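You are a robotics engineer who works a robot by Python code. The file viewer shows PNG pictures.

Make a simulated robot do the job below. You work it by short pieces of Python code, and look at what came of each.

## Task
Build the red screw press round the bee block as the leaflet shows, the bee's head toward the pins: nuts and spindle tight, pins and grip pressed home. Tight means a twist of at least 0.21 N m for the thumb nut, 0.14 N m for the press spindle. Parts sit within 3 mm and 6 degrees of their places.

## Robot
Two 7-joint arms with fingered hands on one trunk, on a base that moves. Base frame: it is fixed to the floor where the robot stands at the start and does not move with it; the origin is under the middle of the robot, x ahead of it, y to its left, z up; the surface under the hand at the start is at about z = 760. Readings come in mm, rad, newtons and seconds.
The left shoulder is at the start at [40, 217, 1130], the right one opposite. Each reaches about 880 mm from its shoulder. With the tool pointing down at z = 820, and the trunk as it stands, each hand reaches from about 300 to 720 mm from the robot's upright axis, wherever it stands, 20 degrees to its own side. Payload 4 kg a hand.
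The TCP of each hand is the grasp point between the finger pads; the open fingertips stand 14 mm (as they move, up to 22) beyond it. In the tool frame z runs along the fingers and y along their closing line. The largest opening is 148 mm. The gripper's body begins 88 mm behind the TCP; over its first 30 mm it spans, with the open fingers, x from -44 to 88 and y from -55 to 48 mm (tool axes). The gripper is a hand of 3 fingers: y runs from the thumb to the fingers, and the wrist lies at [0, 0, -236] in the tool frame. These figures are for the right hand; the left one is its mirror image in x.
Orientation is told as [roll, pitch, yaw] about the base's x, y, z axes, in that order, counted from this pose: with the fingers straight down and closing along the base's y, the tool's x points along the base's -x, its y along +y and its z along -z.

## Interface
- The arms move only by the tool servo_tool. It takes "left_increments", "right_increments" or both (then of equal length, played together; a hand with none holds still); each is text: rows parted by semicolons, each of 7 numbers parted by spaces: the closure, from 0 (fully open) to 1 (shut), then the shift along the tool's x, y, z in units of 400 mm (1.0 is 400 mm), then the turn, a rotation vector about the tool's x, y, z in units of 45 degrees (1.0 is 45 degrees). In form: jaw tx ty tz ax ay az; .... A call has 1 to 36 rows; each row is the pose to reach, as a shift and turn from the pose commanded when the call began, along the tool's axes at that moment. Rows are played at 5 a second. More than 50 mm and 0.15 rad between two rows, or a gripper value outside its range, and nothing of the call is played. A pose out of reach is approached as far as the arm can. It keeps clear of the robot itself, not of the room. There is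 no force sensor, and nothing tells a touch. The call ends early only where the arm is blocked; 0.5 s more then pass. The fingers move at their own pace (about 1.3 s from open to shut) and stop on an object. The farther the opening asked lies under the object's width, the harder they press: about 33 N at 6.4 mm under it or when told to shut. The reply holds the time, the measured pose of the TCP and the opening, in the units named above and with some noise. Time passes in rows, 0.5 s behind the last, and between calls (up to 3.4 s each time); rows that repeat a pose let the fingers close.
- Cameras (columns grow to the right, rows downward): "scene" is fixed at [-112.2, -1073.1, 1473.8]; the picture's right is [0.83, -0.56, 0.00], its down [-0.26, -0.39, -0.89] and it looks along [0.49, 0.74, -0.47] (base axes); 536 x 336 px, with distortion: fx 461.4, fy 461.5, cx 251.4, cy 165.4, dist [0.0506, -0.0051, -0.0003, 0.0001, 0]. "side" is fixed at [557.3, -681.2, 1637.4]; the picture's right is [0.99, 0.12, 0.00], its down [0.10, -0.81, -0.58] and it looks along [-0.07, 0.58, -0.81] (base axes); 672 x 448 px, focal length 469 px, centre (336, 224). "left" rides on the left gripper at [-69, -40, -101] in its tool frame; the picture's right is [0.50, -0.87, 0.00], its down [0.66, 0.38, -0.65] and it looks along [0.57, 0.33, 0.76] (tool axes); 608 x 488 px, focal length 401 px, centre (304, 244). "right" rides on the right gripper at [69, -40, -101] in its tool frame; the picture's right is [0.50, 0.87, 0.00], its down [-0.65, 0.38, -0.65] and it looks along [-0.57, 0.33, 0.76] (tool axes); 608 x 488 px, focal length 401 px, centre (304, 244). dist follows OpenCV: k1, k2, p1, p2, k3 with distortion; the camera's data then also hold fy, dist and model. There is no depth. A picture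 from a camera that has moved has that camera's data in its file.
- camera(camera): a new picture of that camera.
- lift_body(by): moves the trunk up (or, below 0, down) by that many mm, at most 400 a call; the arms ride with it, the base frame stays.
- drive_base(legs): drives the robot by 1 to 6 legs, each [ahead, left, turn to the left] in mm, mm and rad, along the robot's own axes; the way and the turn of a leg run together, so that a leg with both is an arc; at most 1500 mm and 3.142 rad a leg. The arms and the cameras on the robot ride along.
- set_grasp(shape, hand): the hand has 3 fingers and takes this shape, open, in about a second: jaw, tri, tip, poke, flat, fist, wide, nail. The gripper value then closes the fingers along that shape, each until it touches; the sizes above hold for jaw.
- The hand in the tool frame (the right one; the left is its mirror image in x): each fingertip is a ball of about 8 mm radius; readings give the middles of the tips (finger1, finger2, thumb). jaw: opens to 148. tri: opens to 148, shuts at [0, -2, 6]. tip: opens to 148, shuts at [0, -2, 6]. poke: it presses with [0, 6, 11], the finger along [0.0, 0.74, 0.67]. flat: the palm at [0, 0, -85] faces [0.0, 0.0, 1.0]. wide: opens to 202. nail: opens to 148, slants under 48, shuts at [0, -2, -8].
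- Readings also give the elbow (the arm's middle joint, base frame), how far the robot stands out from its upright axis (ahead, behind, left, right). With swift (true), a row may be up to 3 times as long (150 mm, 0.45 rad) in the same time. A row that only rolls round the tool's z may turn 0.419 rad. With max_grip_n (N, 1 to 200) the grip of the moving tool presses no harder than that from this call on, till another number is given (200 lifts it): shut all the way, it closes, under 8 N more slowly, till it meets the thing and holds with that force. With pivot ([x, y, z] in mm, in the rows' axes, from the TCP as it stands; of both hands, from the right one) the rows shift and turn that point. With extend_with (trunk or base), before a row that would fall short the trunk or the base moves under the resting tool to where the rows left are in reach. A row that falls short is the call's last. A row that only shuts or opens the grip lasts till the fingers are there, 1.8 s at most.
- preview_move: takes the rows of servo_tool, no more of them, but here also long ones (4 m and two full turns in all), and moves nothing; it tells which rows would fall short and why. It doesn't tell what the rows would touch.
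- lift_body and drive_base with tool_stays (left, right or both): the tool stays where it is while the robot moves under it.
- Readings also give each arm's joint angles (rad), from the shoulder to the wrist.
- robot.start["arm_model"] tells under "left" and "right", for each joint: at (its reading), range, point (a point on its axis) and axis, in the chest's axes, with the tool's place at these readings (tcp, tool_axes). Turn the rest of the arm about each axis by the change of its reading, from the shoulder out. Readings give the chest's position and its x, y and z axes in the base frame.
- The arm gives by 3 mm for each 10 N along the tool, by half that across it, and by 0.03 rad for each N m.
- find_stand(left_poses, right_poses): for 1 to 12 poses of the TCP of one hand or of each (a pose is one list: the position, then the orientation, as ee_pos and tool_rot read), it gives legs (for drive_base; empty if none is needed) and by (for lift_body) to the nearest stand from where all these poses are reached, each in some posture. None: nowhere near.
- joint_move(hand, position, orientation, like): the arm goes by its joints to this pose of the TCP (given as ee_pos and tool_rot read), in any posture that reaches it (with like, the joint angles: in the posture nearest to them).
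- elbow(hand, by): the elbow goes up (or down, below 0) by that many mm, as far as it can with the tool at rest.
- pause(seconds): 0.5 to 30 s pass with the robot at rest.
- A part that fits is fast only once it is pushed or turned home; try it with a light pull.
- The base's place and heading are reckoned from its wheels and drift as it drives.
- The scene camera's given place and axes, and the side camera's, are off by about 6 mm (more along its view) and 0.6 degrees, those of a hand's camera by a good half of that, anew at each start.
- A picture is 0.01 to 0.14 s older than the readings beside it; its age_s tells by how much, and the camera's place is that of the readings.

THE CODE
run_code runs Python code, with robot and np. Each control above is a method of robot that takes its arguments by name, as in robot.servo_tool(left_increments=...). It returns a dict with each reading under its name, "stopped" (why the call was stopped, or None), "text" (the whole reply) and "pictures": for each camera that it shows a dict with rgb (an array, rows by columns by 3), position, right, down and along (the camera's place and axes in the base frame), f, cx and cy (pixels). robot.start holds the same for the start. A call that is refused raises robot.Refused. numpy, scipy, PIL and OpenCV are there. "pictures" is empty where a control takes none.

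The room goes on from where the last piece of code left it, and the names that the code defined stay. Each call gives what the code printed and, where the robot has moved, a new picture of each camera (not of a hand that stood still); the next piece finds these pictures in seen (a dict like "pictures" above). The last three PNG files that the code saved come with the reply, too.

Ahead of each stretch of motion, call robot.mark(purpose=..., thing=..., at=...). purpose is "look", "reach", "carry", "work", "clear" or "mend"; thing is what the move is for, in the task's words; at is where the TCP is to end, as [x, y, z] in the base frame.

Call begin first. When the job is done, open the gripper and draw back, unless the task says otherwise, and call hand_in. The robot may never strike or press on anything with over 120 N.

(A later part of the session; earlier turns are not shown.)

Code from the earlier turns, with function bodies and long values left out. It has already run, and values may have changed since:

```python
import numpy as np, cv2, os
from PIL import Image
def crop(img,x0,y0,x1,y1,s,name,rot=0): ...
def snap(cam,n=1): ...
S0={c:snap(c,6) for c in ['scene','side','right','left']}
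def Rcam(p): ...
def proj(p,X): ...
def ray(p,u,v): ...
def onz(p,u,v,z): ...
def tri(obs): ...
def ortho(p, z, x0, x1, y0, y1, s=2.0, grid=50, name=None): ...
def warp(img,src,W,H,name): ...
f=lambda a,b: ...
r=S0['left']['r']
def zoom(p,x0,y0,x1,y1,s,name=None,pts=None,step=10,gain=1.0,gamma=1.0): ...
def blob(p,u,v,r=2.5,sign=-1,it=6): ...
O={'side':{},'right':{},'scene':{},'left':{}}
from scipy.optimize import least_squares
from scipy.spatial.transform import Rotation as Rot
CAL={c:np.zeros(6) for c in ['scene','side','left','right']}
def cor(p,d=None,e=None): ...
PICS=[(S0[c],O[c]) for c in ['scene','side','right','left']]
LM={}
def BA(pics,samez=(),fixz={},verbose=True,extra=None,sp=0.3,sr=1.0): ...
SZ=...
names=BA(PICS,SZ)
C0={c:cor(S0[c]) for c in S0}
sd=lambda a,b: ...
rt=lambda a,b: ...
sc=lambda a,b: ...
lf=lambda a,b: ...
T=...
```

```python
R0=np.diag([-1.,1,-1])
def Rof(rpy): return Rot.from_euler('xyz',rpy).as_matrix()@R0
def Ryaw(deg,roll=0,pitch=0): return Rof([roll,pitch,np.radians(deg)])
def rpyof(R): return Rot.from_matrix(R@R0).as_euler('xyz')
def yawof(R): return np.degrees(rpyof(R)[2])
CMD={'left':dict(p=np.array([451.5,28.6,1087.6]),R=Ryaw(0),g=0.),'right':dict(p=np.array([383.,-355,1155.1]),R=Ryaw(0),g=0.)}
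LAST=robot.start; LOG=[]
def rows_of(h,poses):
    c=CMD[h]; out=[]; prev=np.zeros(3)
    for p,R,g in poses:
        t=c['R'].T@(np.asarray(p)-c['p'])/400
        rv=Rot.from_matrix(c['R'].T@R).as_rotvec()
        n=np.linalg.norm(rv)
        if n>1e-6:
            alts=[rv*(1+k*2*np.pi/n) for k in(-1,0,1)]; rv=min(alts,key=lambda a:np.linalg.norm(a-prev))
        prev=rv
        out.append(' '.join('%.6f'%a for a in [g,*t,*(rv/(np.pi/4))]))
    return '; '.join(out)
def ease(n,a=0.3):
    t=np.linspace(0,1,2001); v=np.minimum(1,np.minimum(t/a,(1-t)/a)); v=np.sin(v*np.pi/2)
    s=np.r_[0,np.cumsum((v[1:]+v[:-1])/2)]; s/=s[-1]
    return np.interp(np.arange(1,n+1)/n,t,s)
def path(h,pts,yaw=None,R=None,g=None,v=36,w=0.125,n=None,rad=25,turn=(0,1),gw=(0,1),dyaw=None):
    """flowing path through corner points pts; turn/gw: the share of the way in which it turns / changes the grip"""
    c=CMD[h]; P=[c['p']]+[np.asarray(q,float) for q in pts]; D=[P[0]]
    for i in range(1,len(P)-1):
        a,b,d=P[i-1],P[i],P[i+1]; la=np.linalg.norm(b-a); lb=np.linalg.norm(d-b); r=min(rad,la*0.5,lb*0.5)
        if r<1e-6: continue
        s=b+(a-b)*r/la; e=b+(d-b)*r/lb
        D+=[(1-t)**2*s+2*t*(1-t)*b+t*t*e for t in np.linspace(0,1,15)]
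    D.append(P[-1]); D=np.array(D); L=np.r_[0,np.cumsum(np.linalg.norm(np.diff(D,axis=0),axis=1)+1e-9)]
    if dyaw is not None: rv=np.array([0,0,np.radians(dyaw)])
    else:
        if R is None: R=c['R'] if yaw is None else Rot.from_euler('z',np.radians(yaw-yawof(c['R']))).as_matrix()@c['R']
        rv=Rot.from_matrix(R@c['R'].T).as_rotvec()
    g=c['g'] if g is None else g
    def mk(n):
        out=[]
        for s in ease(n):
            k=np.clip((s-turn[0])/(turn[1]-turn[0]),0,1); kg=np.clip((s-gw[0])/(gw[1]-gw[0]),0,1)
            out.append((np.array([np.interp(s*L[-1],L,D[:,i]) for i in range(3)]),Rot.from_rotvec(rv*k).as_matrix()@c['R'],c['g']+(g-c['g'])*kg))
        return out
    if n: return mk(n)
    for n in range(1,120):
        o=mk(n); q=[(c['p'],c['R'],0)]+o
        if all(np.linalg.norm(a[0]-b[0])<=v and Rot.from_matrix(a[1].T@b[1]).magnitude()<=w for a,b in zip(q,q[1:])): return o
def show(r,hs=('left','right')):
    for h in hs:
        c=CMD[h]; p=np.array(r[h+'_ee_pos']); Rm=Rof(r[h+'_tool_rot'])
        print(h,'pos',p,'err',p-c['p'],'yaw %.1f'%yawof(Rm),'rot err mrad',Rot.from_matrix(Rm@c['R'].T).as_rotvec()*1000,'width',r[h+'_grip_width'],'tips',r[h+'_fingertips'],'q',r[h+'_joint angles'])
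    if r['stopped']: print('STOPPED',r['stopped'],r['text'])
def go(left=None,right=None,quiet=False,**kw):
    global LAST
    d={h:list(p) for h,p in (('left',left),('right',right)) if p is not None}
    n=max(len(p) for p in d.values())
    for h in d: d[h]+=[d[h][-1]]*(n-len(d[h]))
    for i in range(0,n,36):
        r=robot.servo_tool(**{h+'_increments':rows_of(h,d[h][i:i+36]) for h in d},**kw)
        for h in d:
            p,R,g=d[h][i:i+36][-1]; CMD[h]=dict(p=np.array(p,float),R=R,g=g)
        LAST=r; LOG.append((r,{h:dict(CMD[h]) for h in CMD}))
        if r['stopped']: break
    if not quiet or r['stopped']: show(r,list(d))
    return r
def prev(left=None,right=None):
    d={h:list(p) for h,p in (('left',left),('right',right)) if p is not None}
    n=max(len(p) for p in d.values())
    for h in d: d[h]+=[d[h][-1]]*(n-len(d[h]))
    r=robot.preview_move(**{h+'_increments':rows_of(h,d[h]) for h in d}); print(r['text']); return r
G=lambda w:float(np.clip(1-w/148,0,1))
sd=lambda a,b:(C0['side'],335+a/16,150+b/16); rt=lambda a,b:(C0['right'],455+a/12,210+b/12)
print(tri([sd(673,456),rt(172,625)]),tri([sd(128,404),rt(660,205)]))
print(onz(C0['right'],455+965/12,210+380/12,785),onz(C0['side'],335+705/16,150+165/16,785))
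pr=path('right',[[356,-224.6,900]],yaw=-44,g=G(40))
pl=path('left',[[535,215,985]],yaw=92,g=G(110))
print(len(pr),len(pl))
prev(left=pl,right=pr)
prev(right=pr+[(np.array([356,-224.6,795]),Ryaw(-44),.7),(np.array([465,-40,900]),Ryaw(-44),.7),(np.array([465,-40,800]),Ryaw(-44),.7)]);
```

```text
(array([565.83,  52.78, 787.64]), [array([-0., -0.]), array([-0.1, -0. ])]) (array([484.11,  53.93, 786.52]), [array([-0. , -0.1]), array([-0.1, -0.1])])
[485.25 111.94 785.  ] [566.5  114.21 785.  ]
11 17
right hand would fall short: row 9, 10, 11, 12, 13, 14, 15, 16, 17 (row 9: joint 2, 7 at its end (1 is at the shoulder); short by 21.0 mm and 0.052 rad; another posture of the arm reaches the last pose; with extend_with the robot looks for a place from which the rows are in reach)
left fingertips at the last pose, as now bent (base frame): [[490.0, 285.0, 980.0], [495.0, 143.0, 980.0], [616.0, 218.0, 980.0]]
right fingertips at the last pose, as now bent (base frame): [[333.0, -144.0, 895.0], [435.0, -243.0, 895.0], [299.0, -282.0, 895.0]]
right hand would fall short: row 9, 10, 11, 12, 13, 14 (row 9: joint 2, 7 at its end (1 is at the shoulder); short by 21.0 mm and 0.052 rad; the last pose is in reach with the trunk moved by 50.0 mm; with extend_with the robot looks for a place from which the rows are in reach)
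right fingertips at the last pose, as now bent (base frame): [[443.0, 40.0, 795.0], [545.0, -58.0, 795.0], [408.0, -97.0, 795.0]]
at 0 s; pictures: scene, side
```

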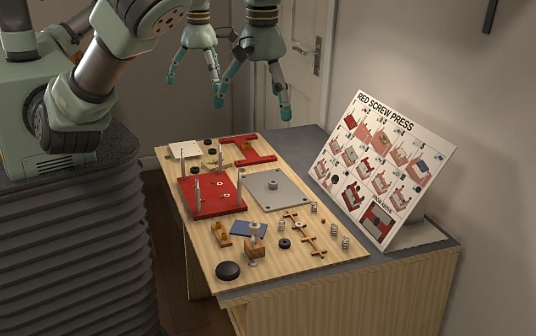

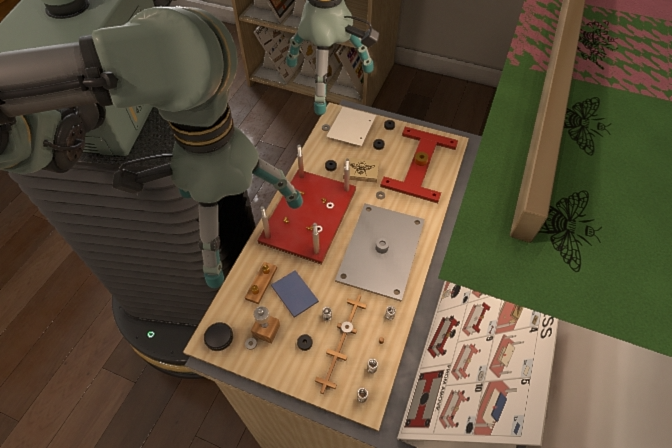

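```python
AM=robot.start['arm_model']
CH=(np.array(robot.start['chest position']),np.array(robot.start['chest axes']).T)
def fk(h,q,ch=None,full=False):
    m=AM[h]; cp,cR=ch or CH; R=np.eye(3); t=np.zeros(3); pts=[];axs=[]
    for a,p,q0,qq in zip(m['axis'],m['point'],m['at'],q):
        a=np.array(a)/np.linalg.norm(a); p=np.array(p)
        pts.append(cp+cR@(R@p+t)); axs.append(cR@R@a)
        Rj=Rot.from_rotvec(a*(qq-q0)).as_matrix()
        t=R@(p-Rj@p)+t; R=R@Rj
    P=cp+cR@(R@np.array(m['tcp'])+t); RR=cR@R@np.array(m['tool_axes']).T
    return (P,RR,np.array(pts),np.array(axs)) if full else (P,RR)
def ik(h,p,R,q0,ch=None,lim=True,it=60):
    q=np.array(q0,float); rg=np.array(AM[h]['range'])
    for _ in range(it):
        P,RR,pts,axs=fk(h,q,ch,True)
        e=np.r_[(p-P)/300,Rot.from_matrix(R@RR.T).as_rotvec()]
        if np.abs(e).max()<1e-4: break
        J=np.r_[np.cross(axs,P-pts).T/300,axs.T]
        dq=J.T@np.linalg.solve(J@J.T+1e-3*np.eye(6),e); dq*=min(1,0.3/np.abs(dq).max()); q+=dq
        if lim: q=np.clip(q,rg[:,0],rg[:,1])
    return q,np.abs(e).max()
def manifold(h,p,R,q0,ch=None,n=14,st=0.18):
    q,e=ik(h,p,R,q0,ch,lim=False); out=[q]
    for sg in(1,-1):
        qq=q.copy(); pn=None
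        for i in range(n):
            P,RR,pts,axs=fk(h,qq,ch,True); J=np.r_[np.cross(axs,P-pts).T/300,axs.T]; nv=np.linalg.svd(J)[2][-1]
            nv*=np.sign(nv@pn) if pn is not None else sg*np.sign(nv[2]); pn=nv
            qq,e=ik(h,p,R,qq+st*nv,ch,lim=False); out.append(qq) if sg>0 else out.insert(0,qq)
    return out
for h in AM: print(h,fk(h,AM[h]['at'])[0],np.array(AM[h]['range']).T)
for tgt in ([356,-224,795],[465,-40,800]):
    print(tgt)
    for q in manifold('right',np.array(tgt,float),Ryaw(0),AM['right']['at'],st=0.25,n=10): print(q,'elbow',fk('right',q,full=True)[2][3])
for tgt in ([530,85,795],[420,-60,800]):
    print(tgt)
    for q in manifold('left',np.array(tgt,float),Ryaw(0),AM['left']['at'],st=0.25,n=10): print(q,'elbow',fk('left',q,full=True)[2][3])
```

```text
left [ 448.76   28.55 1089.01] [[-1.15 -0.4  -2.57  0.03 -2.86 -2.86 -3.  ]
 [ 2.97  2.57  2.57  2.51  2.86  2.86  3.  ]]
right [ 380.42 -353.64 1156.18] [[-1.15 -0.4  -2.57  0.03 -2.86 -2.86 -3.  ]
 [ 2.97  2.57  2.57  2.51  2.86  2.86  3.  ]]
[356, -224, 795]
[-0.97  3.12 -0.01  2.29 -3.13  0.14  4.61] elbow [ 359.61 -225.6  1310.08]
[-0.97  3.1   0.    2.29 -2.96  0.14  4.43] elbow [ 359.45 -231.58 1309.98]
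[-0.97  3.08  0.02  2.29 -2.79  0.15  4.25] elbow [ 359.22 -238.03 1309.74]
[-0.97  3.06  0.04  2.29 -2.62  0.17  4.07] elbow [ 358.9  -245.46 1309.28]
[-0.97  3.03  0.06  2.29 -2.46  0.19  3.88] elbow [ 358.42 -254.66 1308.44]
[-0.98  3.    0.09  2.29 -2.3   0.23  3.7 ] elbow [ 357.64 -267.04 1306.78]
[-0.98  2.94  0.13  2.29 -2.17  0.29  3.52] elbow [ 356.21 -284.6  1303.48]
[-0.99  2.87  0.19  2.29 -2.07  0.39  3.34] elbow [ 353.56 -309.3  1296.79]
[-1.02  2.77  0.28  2.29 -2.02  0.52  3.2 ] elbow [ 349.11 -340.13 1284.8 ]
[-1.06  2.67  0.38  2.29 -2.02  0.68  3.07] elbow [ 342.9  -372.4  1267.14]
[-1.11  2.57  0.49  2.29 -2.04  0.83  2.97] elbow [ 335.39 -402.01 1245.14]
[-1.18  2.48  0.62  2.29 -2.08  0.99  2.88] elbow [ 327.08 -427.29 1220.28]
[-1.26  2.4   0.75  2.29 -2.12  1.14  2.8 ] elbow [ 318.42 -447.72 1193.92]
[-1.36  2.34  0.89  2.29 -2.17  1.28  2.72] elbow [ 309.75 -463.45 1167.2 ]
[-1.47  2.29  1.04  2.29 -2.23  1.41  2.64] elbow [ 301.31 -474.95 1140.87]
[-1.58  2.25  1.19  2.29 -2.28  1.53  2.56] elbow [ 293.19 -482.83 1115.33]
[-1.7   2.23  1.35  2.29 -2.35  1.66  2.49] elbow [ 285.41 -487.67 1090.65]
[-1.82  2.22  1.5   2.29 -2.41  1.77  2.41] elbow [ 277.92 -489.9  1066.73]
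[-1.94  2.22  1.65  2.29 -2.48  1.89  2.33] elbow [ 270.69 -489.81 1043.46]
[-2.05  2.23  1.8   2.29 -2.56  2.01  2.24] elbow [ 263.7  -487.58 1020.81]
[-2.15  2.25  1.93  2.29 -2.65  2.13  2.14] elbow [ 256.99 -483.37  998.9 ]
[465, -40, 800]
[-1.    3.61  0.07  1.73  0.37  0.47  1.43] elbow [ 330.92  -51.51 1280.58]
[-1.    3.56  0.12  1.73  0.19  0.44  1.59] elbow [ 337.62  -66.27 1283.  ]
[-1.01  3.51  0.17  1.73  0.01  0.43  1.75] elbow [ 343.64  -80.08 1284.18]
[-1.02  3.47  0.22  1.73 -0.17  0.42  1.91] elbow [ 349.3   -93.55 1284.35]
[-1.03  3.42  0.27  1.73 -0.35  0.43  2.07] elbow [ 354.84 -107.28 1283.54]
[-1.04  3.38  0.32  1.73 -0.54  0.46  2.21] elbow [ 360.51 -121.88 1281.6 ]
[-1.06  3.33  0.38  1.73 -0.73  0.5   2.35] elbow [ 366.48 -138.01 1278.16]
[-1.09  3.27  0.44  1.73 -0.92  0.55  2.47] elbow [ 372.87 -156.27 1272.56]
[-1.12  3.21  0.52  1.73 -1.1   0.63  2.57] elbow [ 379.6  -176.92 1263.84]
[-1.16  3.14  0.61  1.73 -1.28  0.74  2.64] elbow [ 386.25 -199.52 1251.26]
[-1.22  3.07  0.71  1.73 -1.44  0.86  2.68] elbow [ 392.21 -222.64 1234.3 ]
[-1.28  3.01  0.82  1.73 -1.59  0.99  2.69] elbow [ 396.78 -244.59 1213.48]
[-1.35  2.95  0.94  1.73 -1.73  1.13  2.68] elbow [ 399.64 -263.96 1189.6 ]
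[-1.43  2.9   1.06  1.73 -1.86  1.28  2.65] elbow [ 400.65 -279.98 1163.68]
[-1.52  2.86  1.19  1.73 -1.98  1.42  2.6 ] elbow [ 399.89 -292.34 1136.66]
[-1.6   2.83  1.31  1.73 -2.1   1.56  2.54] elbow [ 397.53 -301.02 1109.33]
[-1.69  2.81  1.43  1.73 -2.23  1.7   2.47] elbow [ 393.78 -306.18 1082.36]
[-1.77  2.81  1.55  1.73 -2.35  1.84  2.39] elbow [ 388.87 -308.1  1056.31]
[-1.86  2.81  1.67  1.73 -2.48  1.97  2.3 ] elbow [ 383.08 -307.14 1031.66]
[-1.93  2.82  1.77  1.73 -2.62  2.1   2.2 ] elbow [ 376.66 -303.74 1008.84]
[-2.    2.84  1.87  1.73 -2.75  2.23  2.09] elbow [ 369.91 -298.41  988.15]
[530, 85, 795]
[ 2.01 -0.14 -2.9   1.5  -0.47  0.62 -1.23] elbow [ 380.02  156.62 1255.3 ]
[ 1.99 -0.09 -2.82  1.5  -0.66  0.65 -1.1 ] elbow [ 384.15  174.91 1251.42]
[ 1.97 -0.03 -2.74  1.5  -0.84  0.71 -0.99] elbow [ 388.09  194.26 1245.19]
[ 1.94  0.04 -2.64  1.5  -1.03  0.78 -0.9 ] elbow [ 391.71  214.61 1236.03]
[ 1.9   0.1  -2.54  1.5  -1.21  0.87 -0.84] elbow [ 394.79  235.43 1223.5 ]
[ 1.85  0.16 -2.42  1.5  -1.38  0.97 -0.8 ] elbow [ 397.03  255.72 1207.49]
[ 1.79  0.22 -2.3   1.5  -1.54  1.09 -0.78] elbow [ 398.2   274.34 1188.35]
[ 1.72  0.27 -2.17  1.5  -1.69  1.22 -0.79] elbow [ 398.18  290.37 1166.8 ]
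[ 1.65  0.31 -2.04  1.5  -1.83  1.34 -0.81] elbow [ 397.    303.24 1143.62]
[ 1.57  0.34 -1.9   1.5  -1.97  1.47 -0.85] elbow [ 394.73  312.75 1119.59]
[ 1.49  0.36 -1.77  1.5  -2.11  1.6  -0.9 ] elbow [ 391.53  318.91 1095.34]
[ 1.41  0.37 -1.64  1.5  -2.24  1.73 -0.96] elbow [ 387.53  321.87 1071.42]
[ 1.33  0.37 -1.51  1.5  -2.38  1.85 -1.04] elbow [ 382.9   321.88 1048.29]
[ 1.26  0.37 -1.39  1.5  -2.52  1.98 -1.12] elbow [ 377.8   319.25 1026.34]
[ 1.19  0.35 -1.27  1.5  -2.66  2.1  -1.22] elbow [ 372.39  314.34 1005.92]
[ 1.13  0.33 -1.16  1.5  -2.8   2.22 -1.32] elbow [366.84 307.58 987.27]
[ 1.07  0.3  -1.06  1.5  -2.95  2.33 -1.43] elbow [361.31 299.42 970.59]
[ 1.02  0.27 -0.97  1.5  -3.11  2.45 -1.55] elbow [355.94 290.33 955.96]
[ 0.98  0.24 -0.89  1.5  -3.26  2.56 -1.68] elbow [350.86 280.78 943.41]
[ 0.94  0.21 -0.82  1.5  -3.42  2.67 -1.82] elbow [346.19 271.25 932.89]
[ 0.91  0.18 -0.76  1.5  -3.58  2.78 -1.95] elbow [342.07 262.25 924.38]
[420, -60, 800]
[ 2.12 -0.43 -2.68  1.68 -0.58  0.5  -0.69] elbow [ 333.65   52.05 1276.67]
[ 2.09 -0.38 -2.63  1.68 -0.77  0.54 -0.56] elbow [ 343.73   67.3  1272.48]
[ 2.06 -0.32 -2.56  1.68 -0.96  0.61 -0.44] elbow [ 354.62   84.5  1265.79]
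[ 2.01 -0.26 -2.49  1.68 -1.14  0.69 -0.35] elbow [ 366.16  103.73 1255.69]
[ 1.96 -0.2  -2.4   1.68 -1.32  0.8  -0.29] elbow [ 377.73  124.39 1241.4 ]
[ 1.89 -0.13 -2.31  1.68 -1.48  0.93 -0.26] elbow [ 388.33  145.2  1222.75]
[ 1.82 -0.07 -2.2   1.68 -1.63  1.07 -0.26] elbow [ 397.02  164.68 1200.27]
[ 1.74 -0.02 -2.1   1.68 -1.77  1.21 -0.28] elbow [ 403.22  181.71 1174.93]
[ 1.66  0.02 -1.99  1.68 -1.91  1.36 -0.32] elbow [ 406.72  195.64 1147.77]
[ 1.57  0.05 -1.88  1.68 -2.04  1.51 -0.37] elbow [ 407.55  206.2  1119.78]
[ 1.49  0.07 -1.77  1.68 -2.18  1.65 -0.44] elbow [ 405.93  213.39 1091.82]
[ 1.4   0.08 -1.66  1.68 -2.31  1.79 -0.52] elbow [ 402.16  217.36 1064.66]
[ 1.32  0.09 -1.56  1.68 -2.44  1.93 -0.61] elbow [ 396.63  218.43 1038.92]
[ 1.25  0.08 -1.47  1.68 -2.58  2.07 -0.7 ] elbow [ 389.76  217.01 1015.1 ]
[ 1.18  0.07 -1.38  1.68 -2.73  2.2  -0.81] elbow [381.98 213.59 993.56]
[ 1.11  0.06 -1.3   1.68 -2.87  2.33 -0.93] elbow [373.72 208.67 974.52]
[ 1.06  0.04 -1.23  1.68 -3.02  2.45 -1.05] elbow [365.4  202.79 958.07]
[ 1.01  0.02 -1.16  1.68 -3.18  2.57 -1.19] elbow [357.38 196.45 944.21]
[ 0.97  0.   -1.11  1.68 -3.33  2.7  -1.32] elbow [350.02 190.18 932.88]
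[ 0.94 -0.01 -1.07  1.68 -3.49  2.82 -1.46] elbow [343.7  184.48 924.05]
[ 0.91 -0.03 -1.03  1.68 -3.64  2.94 -1.61] elbow [338.86 179.94 917.81]
at 0 s; pictures: none, as the robot has not moved
```

```python
tgt=np.array([356,-224.6,940.])
qn,e=ik('right',tgt,Ryaw(76),[1.9,0.8,-2.0,2.2,-2.1,1.6,1.3]); print(qn,e)
for q in manifold('right',tgt,Ryaw(76),qn,st=0.25,n=5): print(q,'elbow',fk('right',q,full=True)[2][3])
q0=np.array(AM['right']['at'])
for s in np.linspace(0,1,11):
    P,R,pts,_=fk('right',q0+(qn-q0)*s,full=True); print(P,R[:,2],'elbow',pts[3],'wrist',pts[5])
print('targets')
for n,t,y in [('pin1',[356,-224,793],76),('W1',[465,-40,800],76),('W2',[449,-108,800],196),('NL',[388,37,880],150),('FL',[497,8,880],150),('spr',[616,-290,790],150),('spr4',[576,-450,790],150),('grip',[293,-373,780],150),('platen',[590,-137,795],150)]:
    q,e=ik('right',np.array(t,float),Ryaw(y),qn); print(n,q,round(e,4))
```

```text
[ 2.01  0.9  -1.94  2.33 -1.88  1.64  1.11] 3.5351527098252217e-07
[ 2.49  0.58 -2.65  2.33 -1.46  0.93  1.18] elbow [ 252.18 -405.79 1361.33]
[ 2.42  0.67 -2.52  2.33 -1.56  1.09  1.19] elbow [ 255.5  -430.84 1335.15]
[ 2.34  0.75 -2.39  2.33 -1.65  1.23  1.19] elbow [ 259.18 -451.28 1307.24]
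[ 2.24  0.82 -2.25  2.33 -1.73  1.38  1.17] elbow [ 263.04 -466.98 1278.96]
[ 2.13  0.87 -2.1   2.33 -1.81  1.51  1.15] elbow [ 266.92 -478.39 1251.23]
[ 2.01  0.9  -1.94  2.33 -1.88  1.64  1.11] elbow [ 270.74 -486.14 1224.45]
[ 1.89  0.92 -1.79  2.33 -1.95  1.77  1.08] elbow [ 274.49 -490.82 1198.7 ]
[ 1.77  0.93 -1.63  2.33 -2.03  1.9   1.03] elbow [ 278.16 -492.89 1173.86]
[ 1.65  0.93 -1.48  2.33 -2.11  2.02  0.98] elbow [ 281.77 -492.67 1149.83]
[ 1.53  0.92 -1.34  2.33 -2.19  2.15  0.91] elbow [ 285.31 -490.37 1126.63]
[ 1.43  0.9  -1.2   2.33 -2.29  2.29  0.84] elbow [ 288.71 -486.23 1104.58]
[ 380.42 -353.64 1156.18] [ 0.  0. -1.] elbow [ 122.02 -462.54 1388.35] wrist [ 379.34 -353.75 1391.89]
[ 348.15 -415.49 1137.55] [ 0.05  0.06 -1.  ] elbow [  66.18 -503.6  1355.56] wrist [ 335.36 -430.67 1372.42]
[ 322.04 -448.48 1099.02] [ 0.09  0.16 -0.98] elbow [  28.42 -537.07 1306.5 ] wrist [ 301.91 -485.43 1330.94]
[ 309.95 -451.61 1050.98] [ 0.1   0.26 -0.96] elbow [  13.37 -561.82 1249.34] wrist [ 287.1  -513.35 1277.31]
[ 312.41 -428.42 1005.1 ] [ 0.08  0.36 -0.93] elbow [  22.17 -577.12 1193.44] wrist [ 292.41 -513.19 1224.12]
[ 324.12 -386.18  969.82] [ 0.05  0.43 -0.9 ] elbow [  52.25 -582.74 1147.84] wrist [ 312.59 -487.42 1182.38]
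[ 337.59 -334.64  948.  ] [-0.    0.45 -0.89] elbow [  97.86 -578.91 1119.84] wrist [ 338.21 -441.68 1158.  ]
[ 347.17 -284.31  937.45] [-0.05  0.42 -0.9 ] elbow [ 151.04 -566.29 1113.93] wrist [ 359.48 -383.91 1150.73]
[ 351.45 -244.86  933.88] [-0.08  0.33 -0.94] elbow [ 202.94 -545.82 1131.28] wrist [ 369.83 -323.06 1155.48]
[ 353.02 -223.63  934.4 ] [-0.06  0.19 -0.98] elbow [ 245.14 -518.69 1169.75] wrist [ 367.71 -267.66 1165.5 ]
[ 356.  -224.6  940. ] [-0.  0. -1.] elbow [ 270.74 -486.14 1224.45] wrist [ 356.01 -224.58 1175.71]
targets
pin1 [ 1.67  0.85 -2.1   2.29 -2.23  1.4   1.31] 0.0
W1 [ 1.62  0.28 -1.95  1.73 -1.99  1.43  1.27] 0.0
W2 [ 1.76  0.41 -2.16  1.89 -1.89  1.21 -0.76] 0.0
NL [ 1.83  0.1  -1.91  1.9  -1.82  1.42  0.27] 0.0
FL [ 1.8   0.14 -1.96  1.53 -1.74  1.46 -0.16] 0.0
spr [ 1.62  0.52 -2.1   1.05 -1.65  1.37 -0.98] 0.0
spr4 [ 1.64  0.79 -2.17  1.02 -1.6   1.35 -1.29] 0.0
grip [ 1.93  1.36 -2.45  2.34 -2.29  1.35 -0.41] 0.0
platen [ 1.64  0.32 -2.06  1.22 -1.72  1.36 -0.6 ] 0.0001
at 0 s; pictures: none, as the robot has not moved
```

```python
robot.mark(purpose='reach',thing='first pin',at=[356,-224.6,793])
r=robot.joint_move(hand='right',position=tgt.tolist(),orientation=[0,0,float(np.radians(76))],like=qn.tolist())
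print(r['text'])
CMD['right']=dict(p=tgt.copy(),R=Ryaw(76),g=0.); LAST=r; show(r)
def snap(cam,n=3):
    L=[robot.camera(camera=cam)['pictures'][cam] for i in range(n)]
    q=dict(L[-1]); q['rgb']=np.mean([p['rgb'].astype(np.float32) for p in L],0); q['cam']=cam
    for k in ['position','right','down','along']: q[k]=np.mean([p[k] for p in L],0)
    q['spread']=np.ptp([p['position'] for p in L],axis=0)
    if cam in CMD: q['cmd']=dict(CMD[cam]); q['tcp']=np.array(LAST[cam+'_ee_pos']); q['rot']=Rof(LAST[cam+'_tool_rot']); q['tips']=np.array(LAST[cam+'_fingertips'])
    return q
R1=snap('right',4); print(R1['position'],R1['spread'])
def mount(p): return p['rot'].T@(p['position']-p['tcp']), Rcam(p)@p['rot']
print(mount(R1))
zoom(R1,0,0,608,488,2.4,'a.png',{n:proj(cor(R1),X) for n,X in LM.items() if (X-R1['position'])@R1['along']>0},step=20);
```

```text
clock: 5.1
left_ee_pos: [451.1, 28.6, 1087.6]
left_tool_rot: [0.001, 0.002, 0.0]
left_grip_width: 147.8
left_shape: jaw
left_fingertips: [[-71.8, 40.9, 5.9], [71.4, 40.8, 5.8], [-0.3, -81.9, 5.0]]
left_joint angles: [2.023, 0.29, -1.569, 1.627, -1.827, 2.061, -0.904]
left_elbow: [362.9, 292.5, 1284.1]
right_ee_pos: [356.5, -226.3, 938.9]
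right_tool_rot: [0.001, -0.002, 1.326]
right_grip_width: 148.1
right_shape: jaw
right_fingertips: [[71.9, 41.2, 6.2], [-70.6, 40.9, 5.7], [0.5, -82.3, 6.3]]
right_joint angles: [1.988, 0.911, -1.904, 2.342, -1.899, 1.676, 1.11]
right_elbow: [270.2, -489.4, 1219.3]
trunk travel left (down, up): [-300.0, 206.0]
robot x, y, heading: [-1.6, -2.5, 0.006]
stands out: [546.0, 276.0, 348.0, 561.0]
chest position: [5.1, -0.2, 1128.3]
chest axes: [[1.0, 0.0, -0.0043], [0.0, 1.0, 0.001], [0.0043, -0.001, 1.0]]
left pos [ 451.1   28.6 1087.6] err [-0.4  0.   0. ] yaw -0.0 rot err mrad [ 1.  2. -0.] width 147.8 tips [[-71.8, 40.9, 5.9], [71.4, 40.8, 5.8], [-0.3, -81.9, 5.0]] q [2.023, 0.29, -1.569, 1.627, -1.827, 2.061, -0.904]
right pos [ 356.5 -226.3  938.9] err [ 0.5 -1.7 -1.1] yaw 76.0 rot err mrad [ 2.18  0.49 -0.45] width 148.1 tips [[71.9, 41.2, 6.2], [-70.6, 40.9, 5.7], [0.5, -82.3, 6.3]] q [1.988, 0.911, -1.904, 2.342, -1.899, 1.676, 1.11]
[ 379.3 -303.8 1039. ] [0. 0. 0.]
(array([  69.46,  -40.8 , -100.28]), array([[ 0.5 ,  0.87,  0.  ],
       [-0.65,  0.38, -0.65],
       [-0.57,  0.33,  0.76]]))
at 5 s; pictures: scene, right, side, a.png
```

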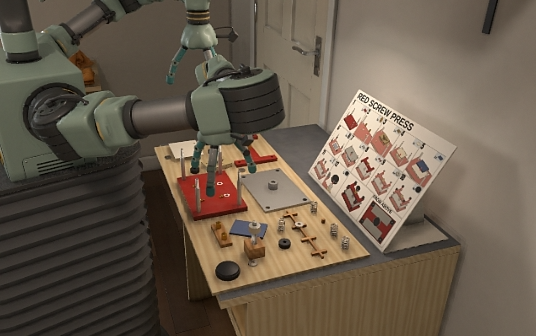

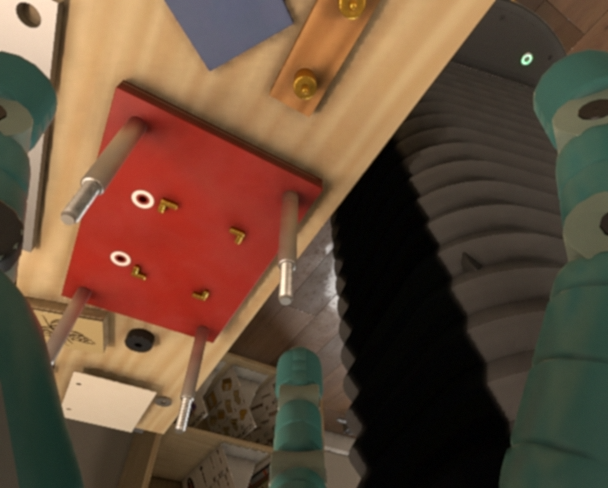

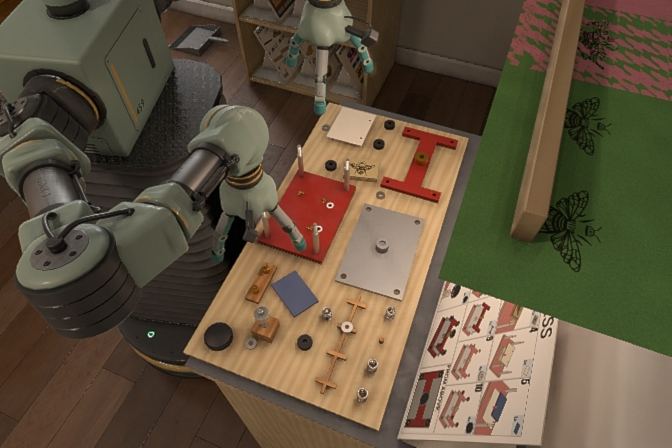

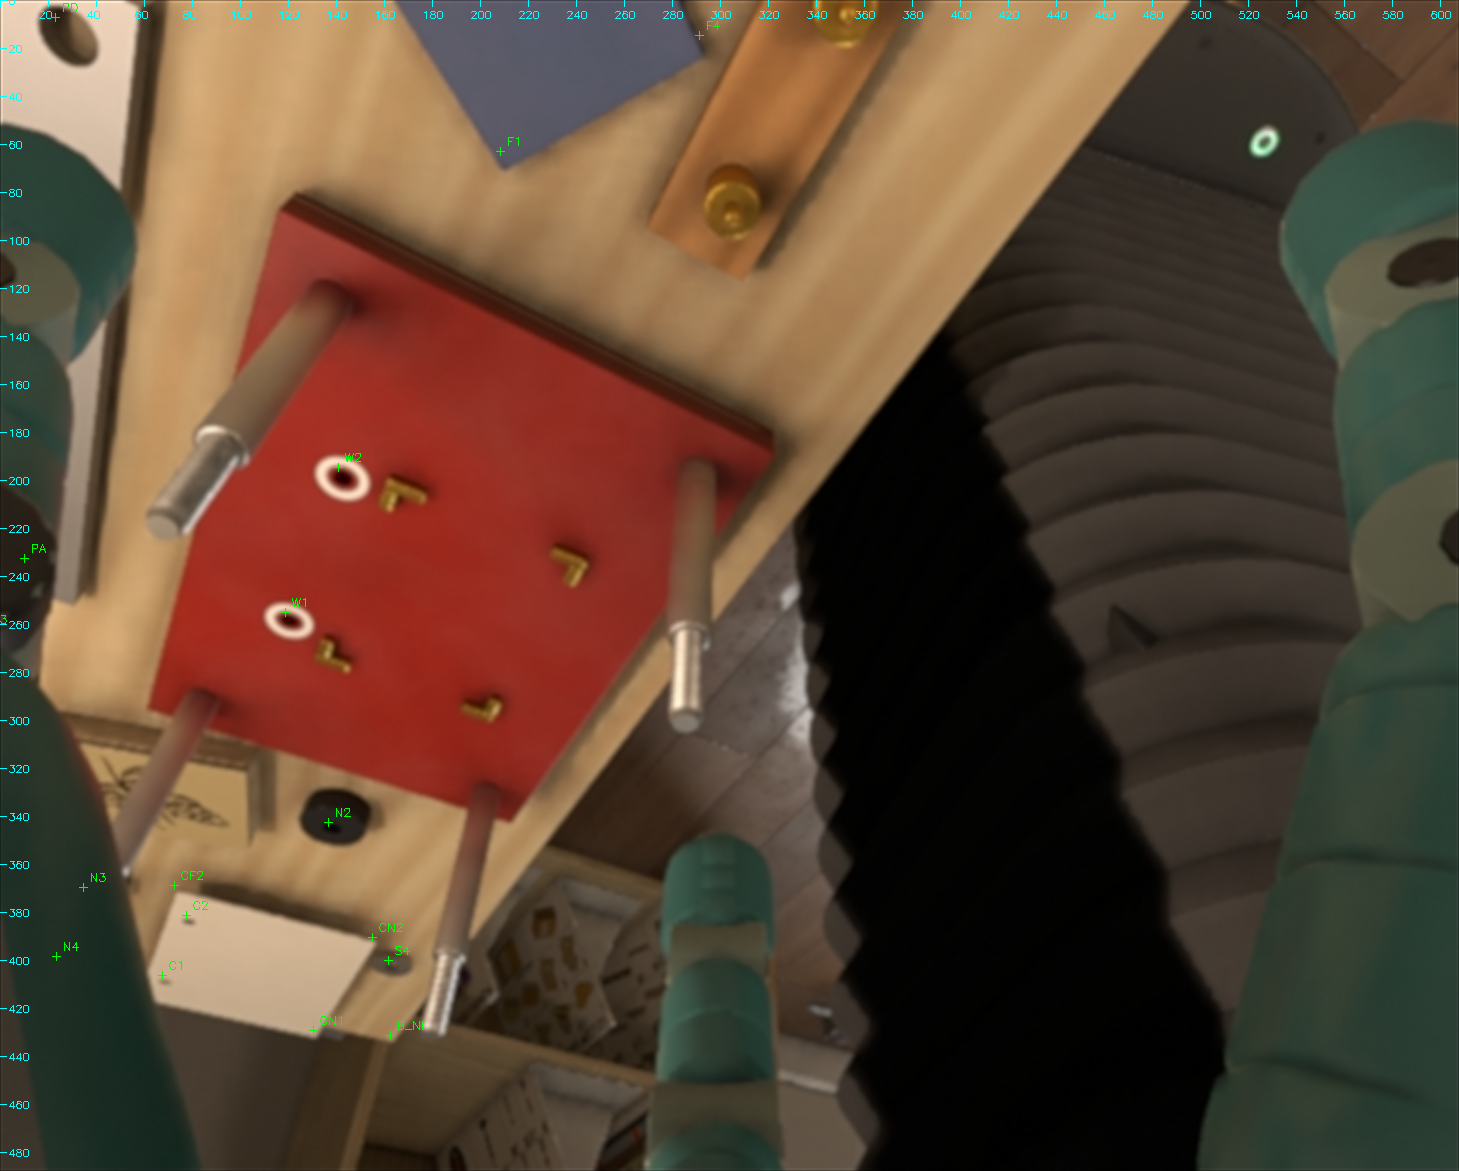

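```python
SD1=snap('side',5)
zoom(R1,40,60,340,310,5,'a.png')
zoom(R1,0,260,240,450,6,'b.png')
zoom(R1,180,0,400,130,7,'c.png');
```

```text
at 5 s; pictures: a.png, b.png, c.png
```

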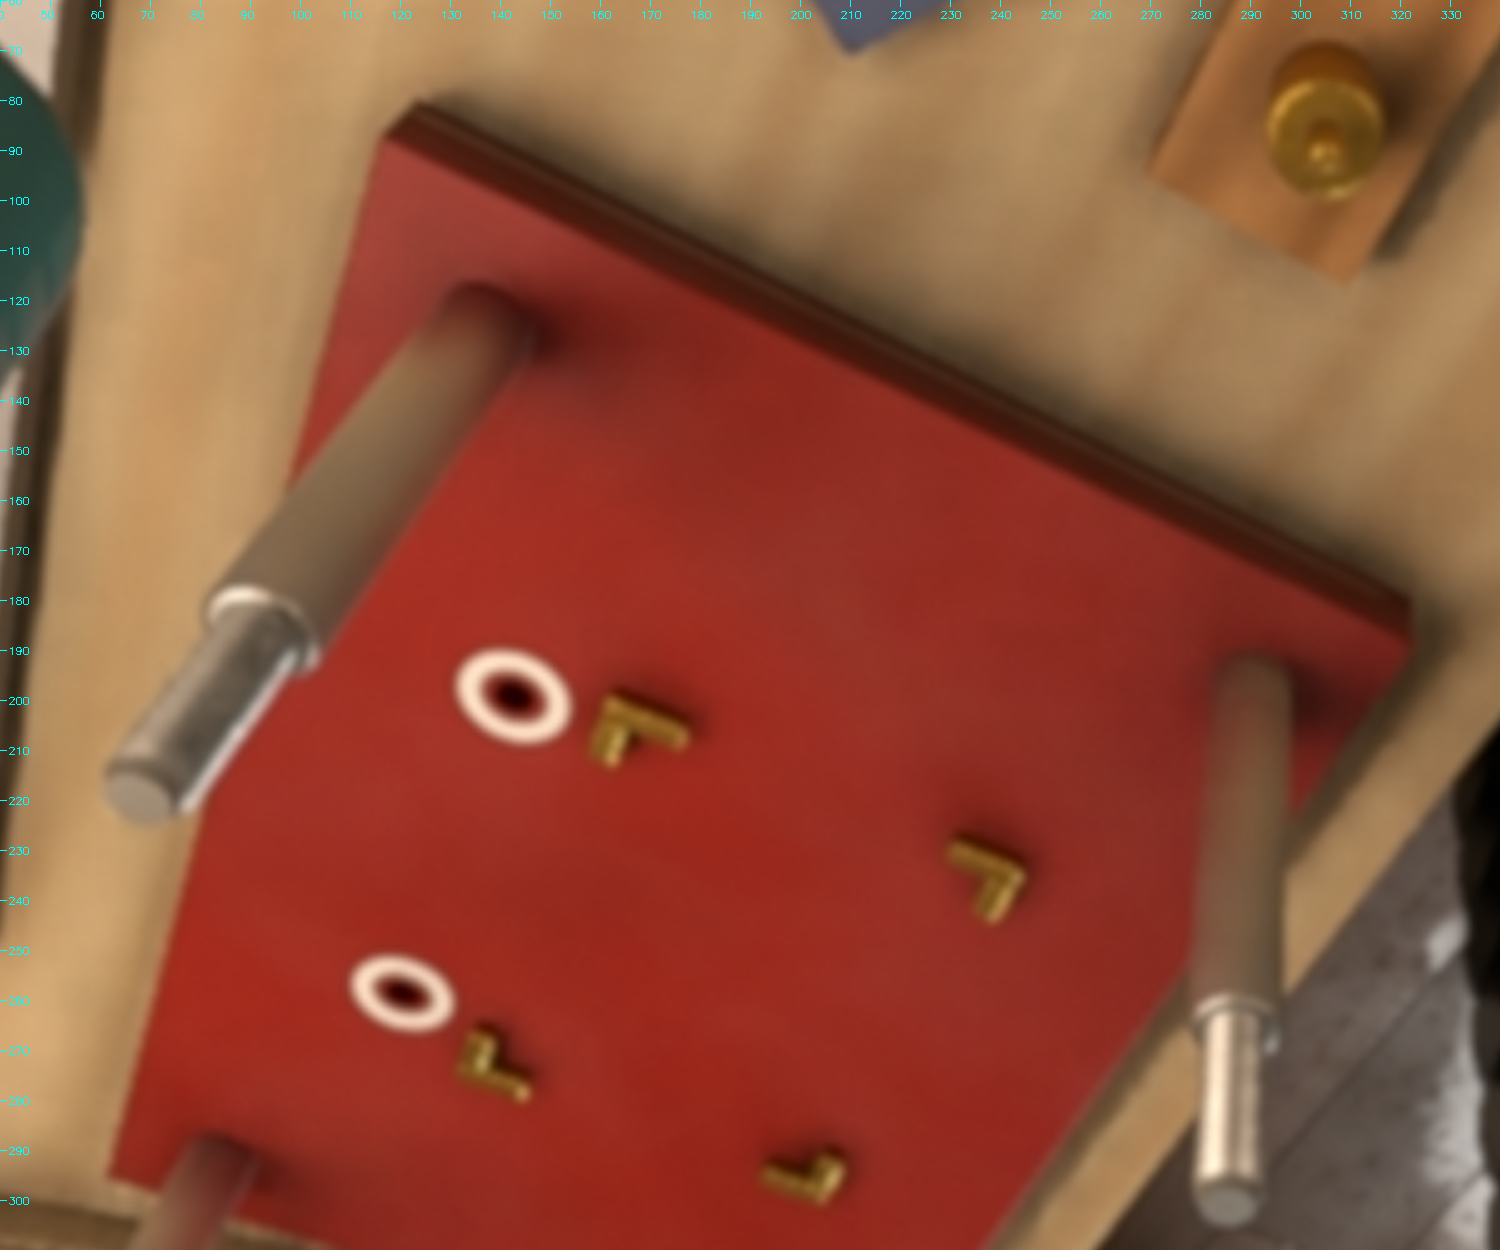

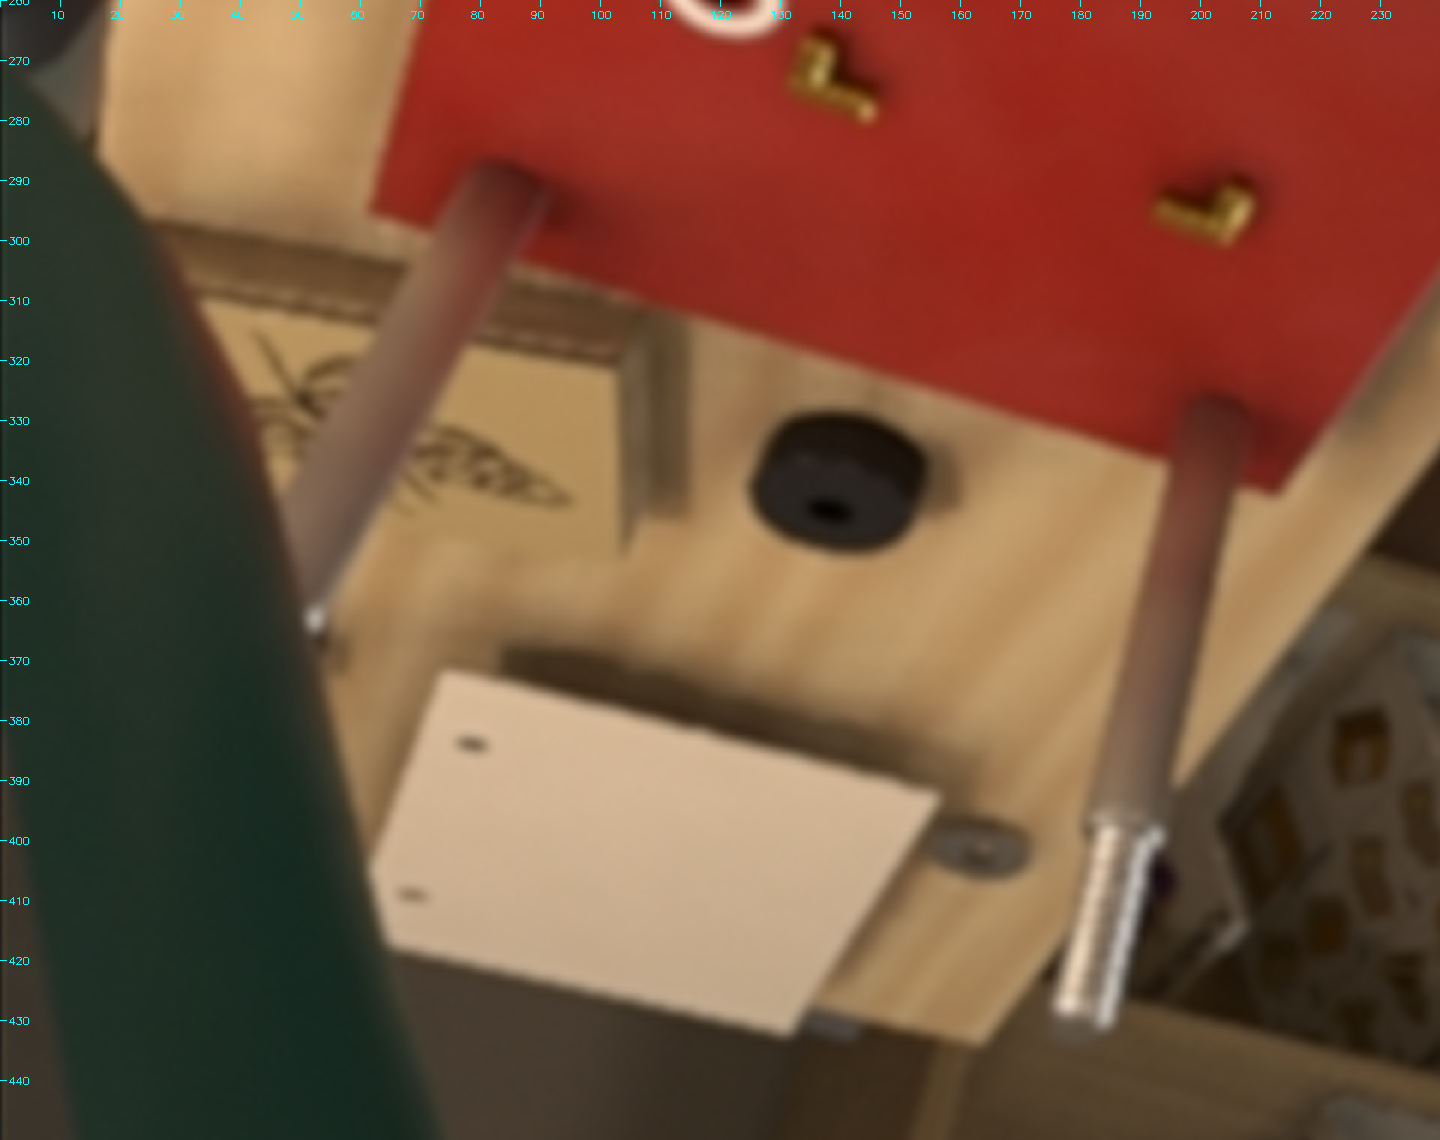

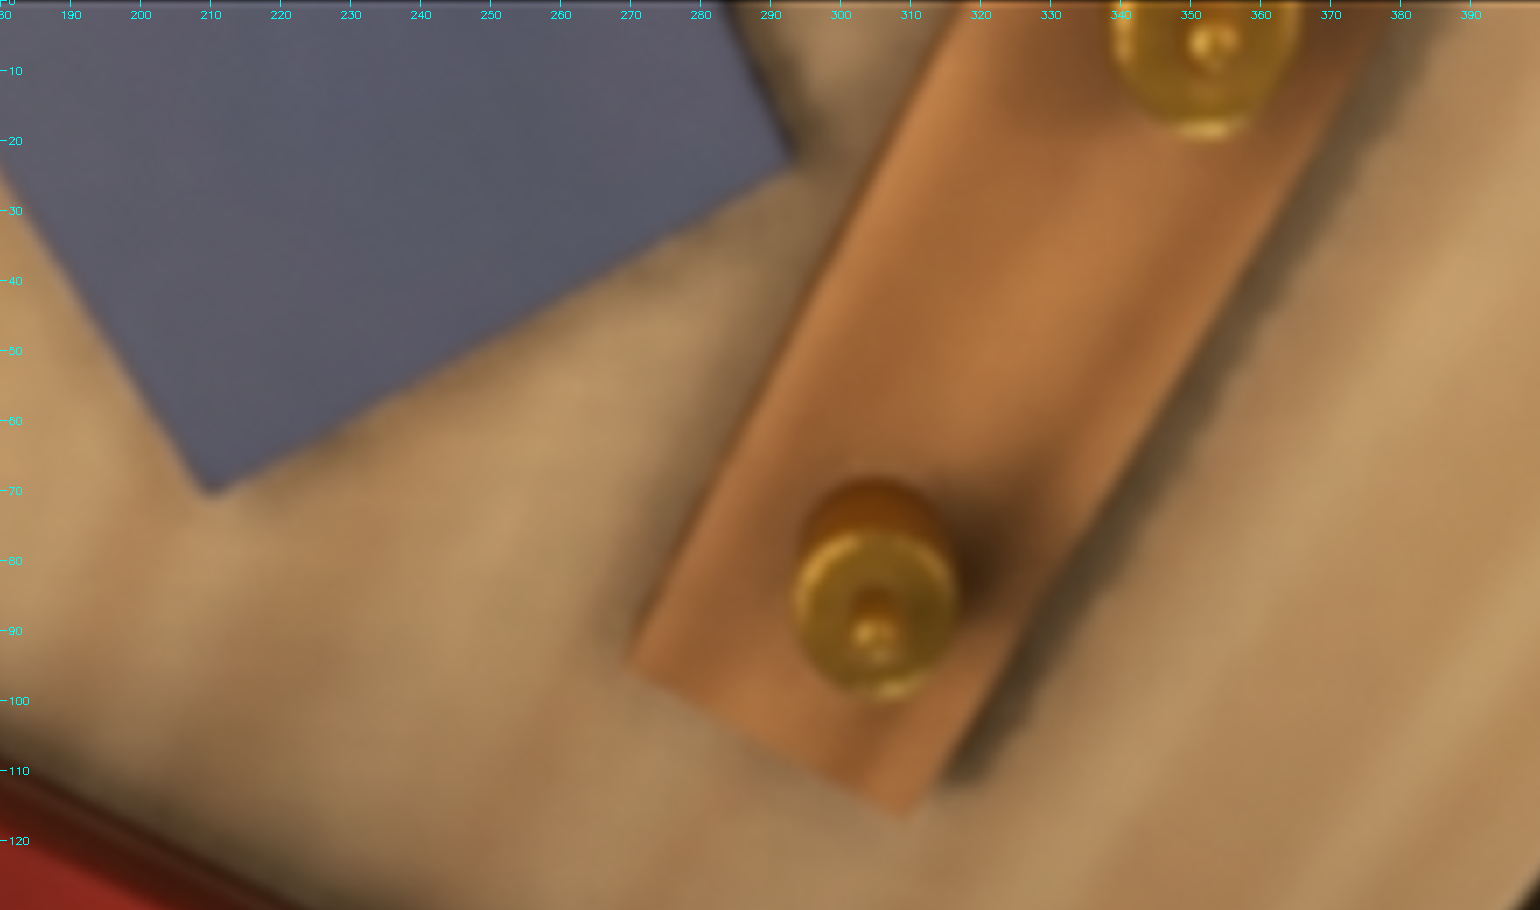

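```python
a=lambda x,y:(40+x/5,60+y/5); b=lambda x,y:(x/6,260+y/6); c=lambda x,y:(180+x/7,y/7)
o=dict(W2=a(514,697),W1=a(402,994),RF2=a(383,137),RN2=a(1413,648),RF1=a(107,1177),RN1=b(1281,496),TFR=a(141,797),TNR=a(1227,1206),TNL=b(1079,1028),
 N2=b(828,510),CF2=b(441,668),CN2=b(942,793),CN1=b(794,1037),C2=b(472,744),C1=b(412,895),S4=b(979,852),B_NL=b(985,1046),F1=c(211,499),F4=c(797,163),K1=b(617,368),K4=b(622,558),P1=c(877,640),P2=c(1214,44))
for n in ['N2','C1','C2']: o[n]=blob(R1,*o[n],r=3.5)
PICS.append((R1,o))
rt=lambda a,b:(100+a/3,b/3); lf=lambda a,b:(a/2.3,b/2.3); sd=lambda a,b:(170+a/4,90+b/4); sc=lambda a,b:(140+a/6,120+b/6)
O['right'].update(K1=(455+660/12,210+205/12),RF1=(455+273/12,210+300/12),TFL=(455+642/12,210+728/12),P1=rt(974,141),P2=rt(888,35))
O['left'].update(RN1=lf(725,247),TNL=lf(765,302),K4=lf(477,73))
O['side'].update(K1=(335+128/16,150+404/16),TFL=(335+199/16,150+152/16),P1=sd(384,708),P2=sd(340,789))
zoom(S0['right'],380,30,560,220,8,'a.png')
zoom(SD1,240,130,370,300,8,'b.png')
zoom(S0['scene'],170,135,260,225,14,'c.png');
```

```text
at 5 s; pictures: a.png, b.png, c.png
```

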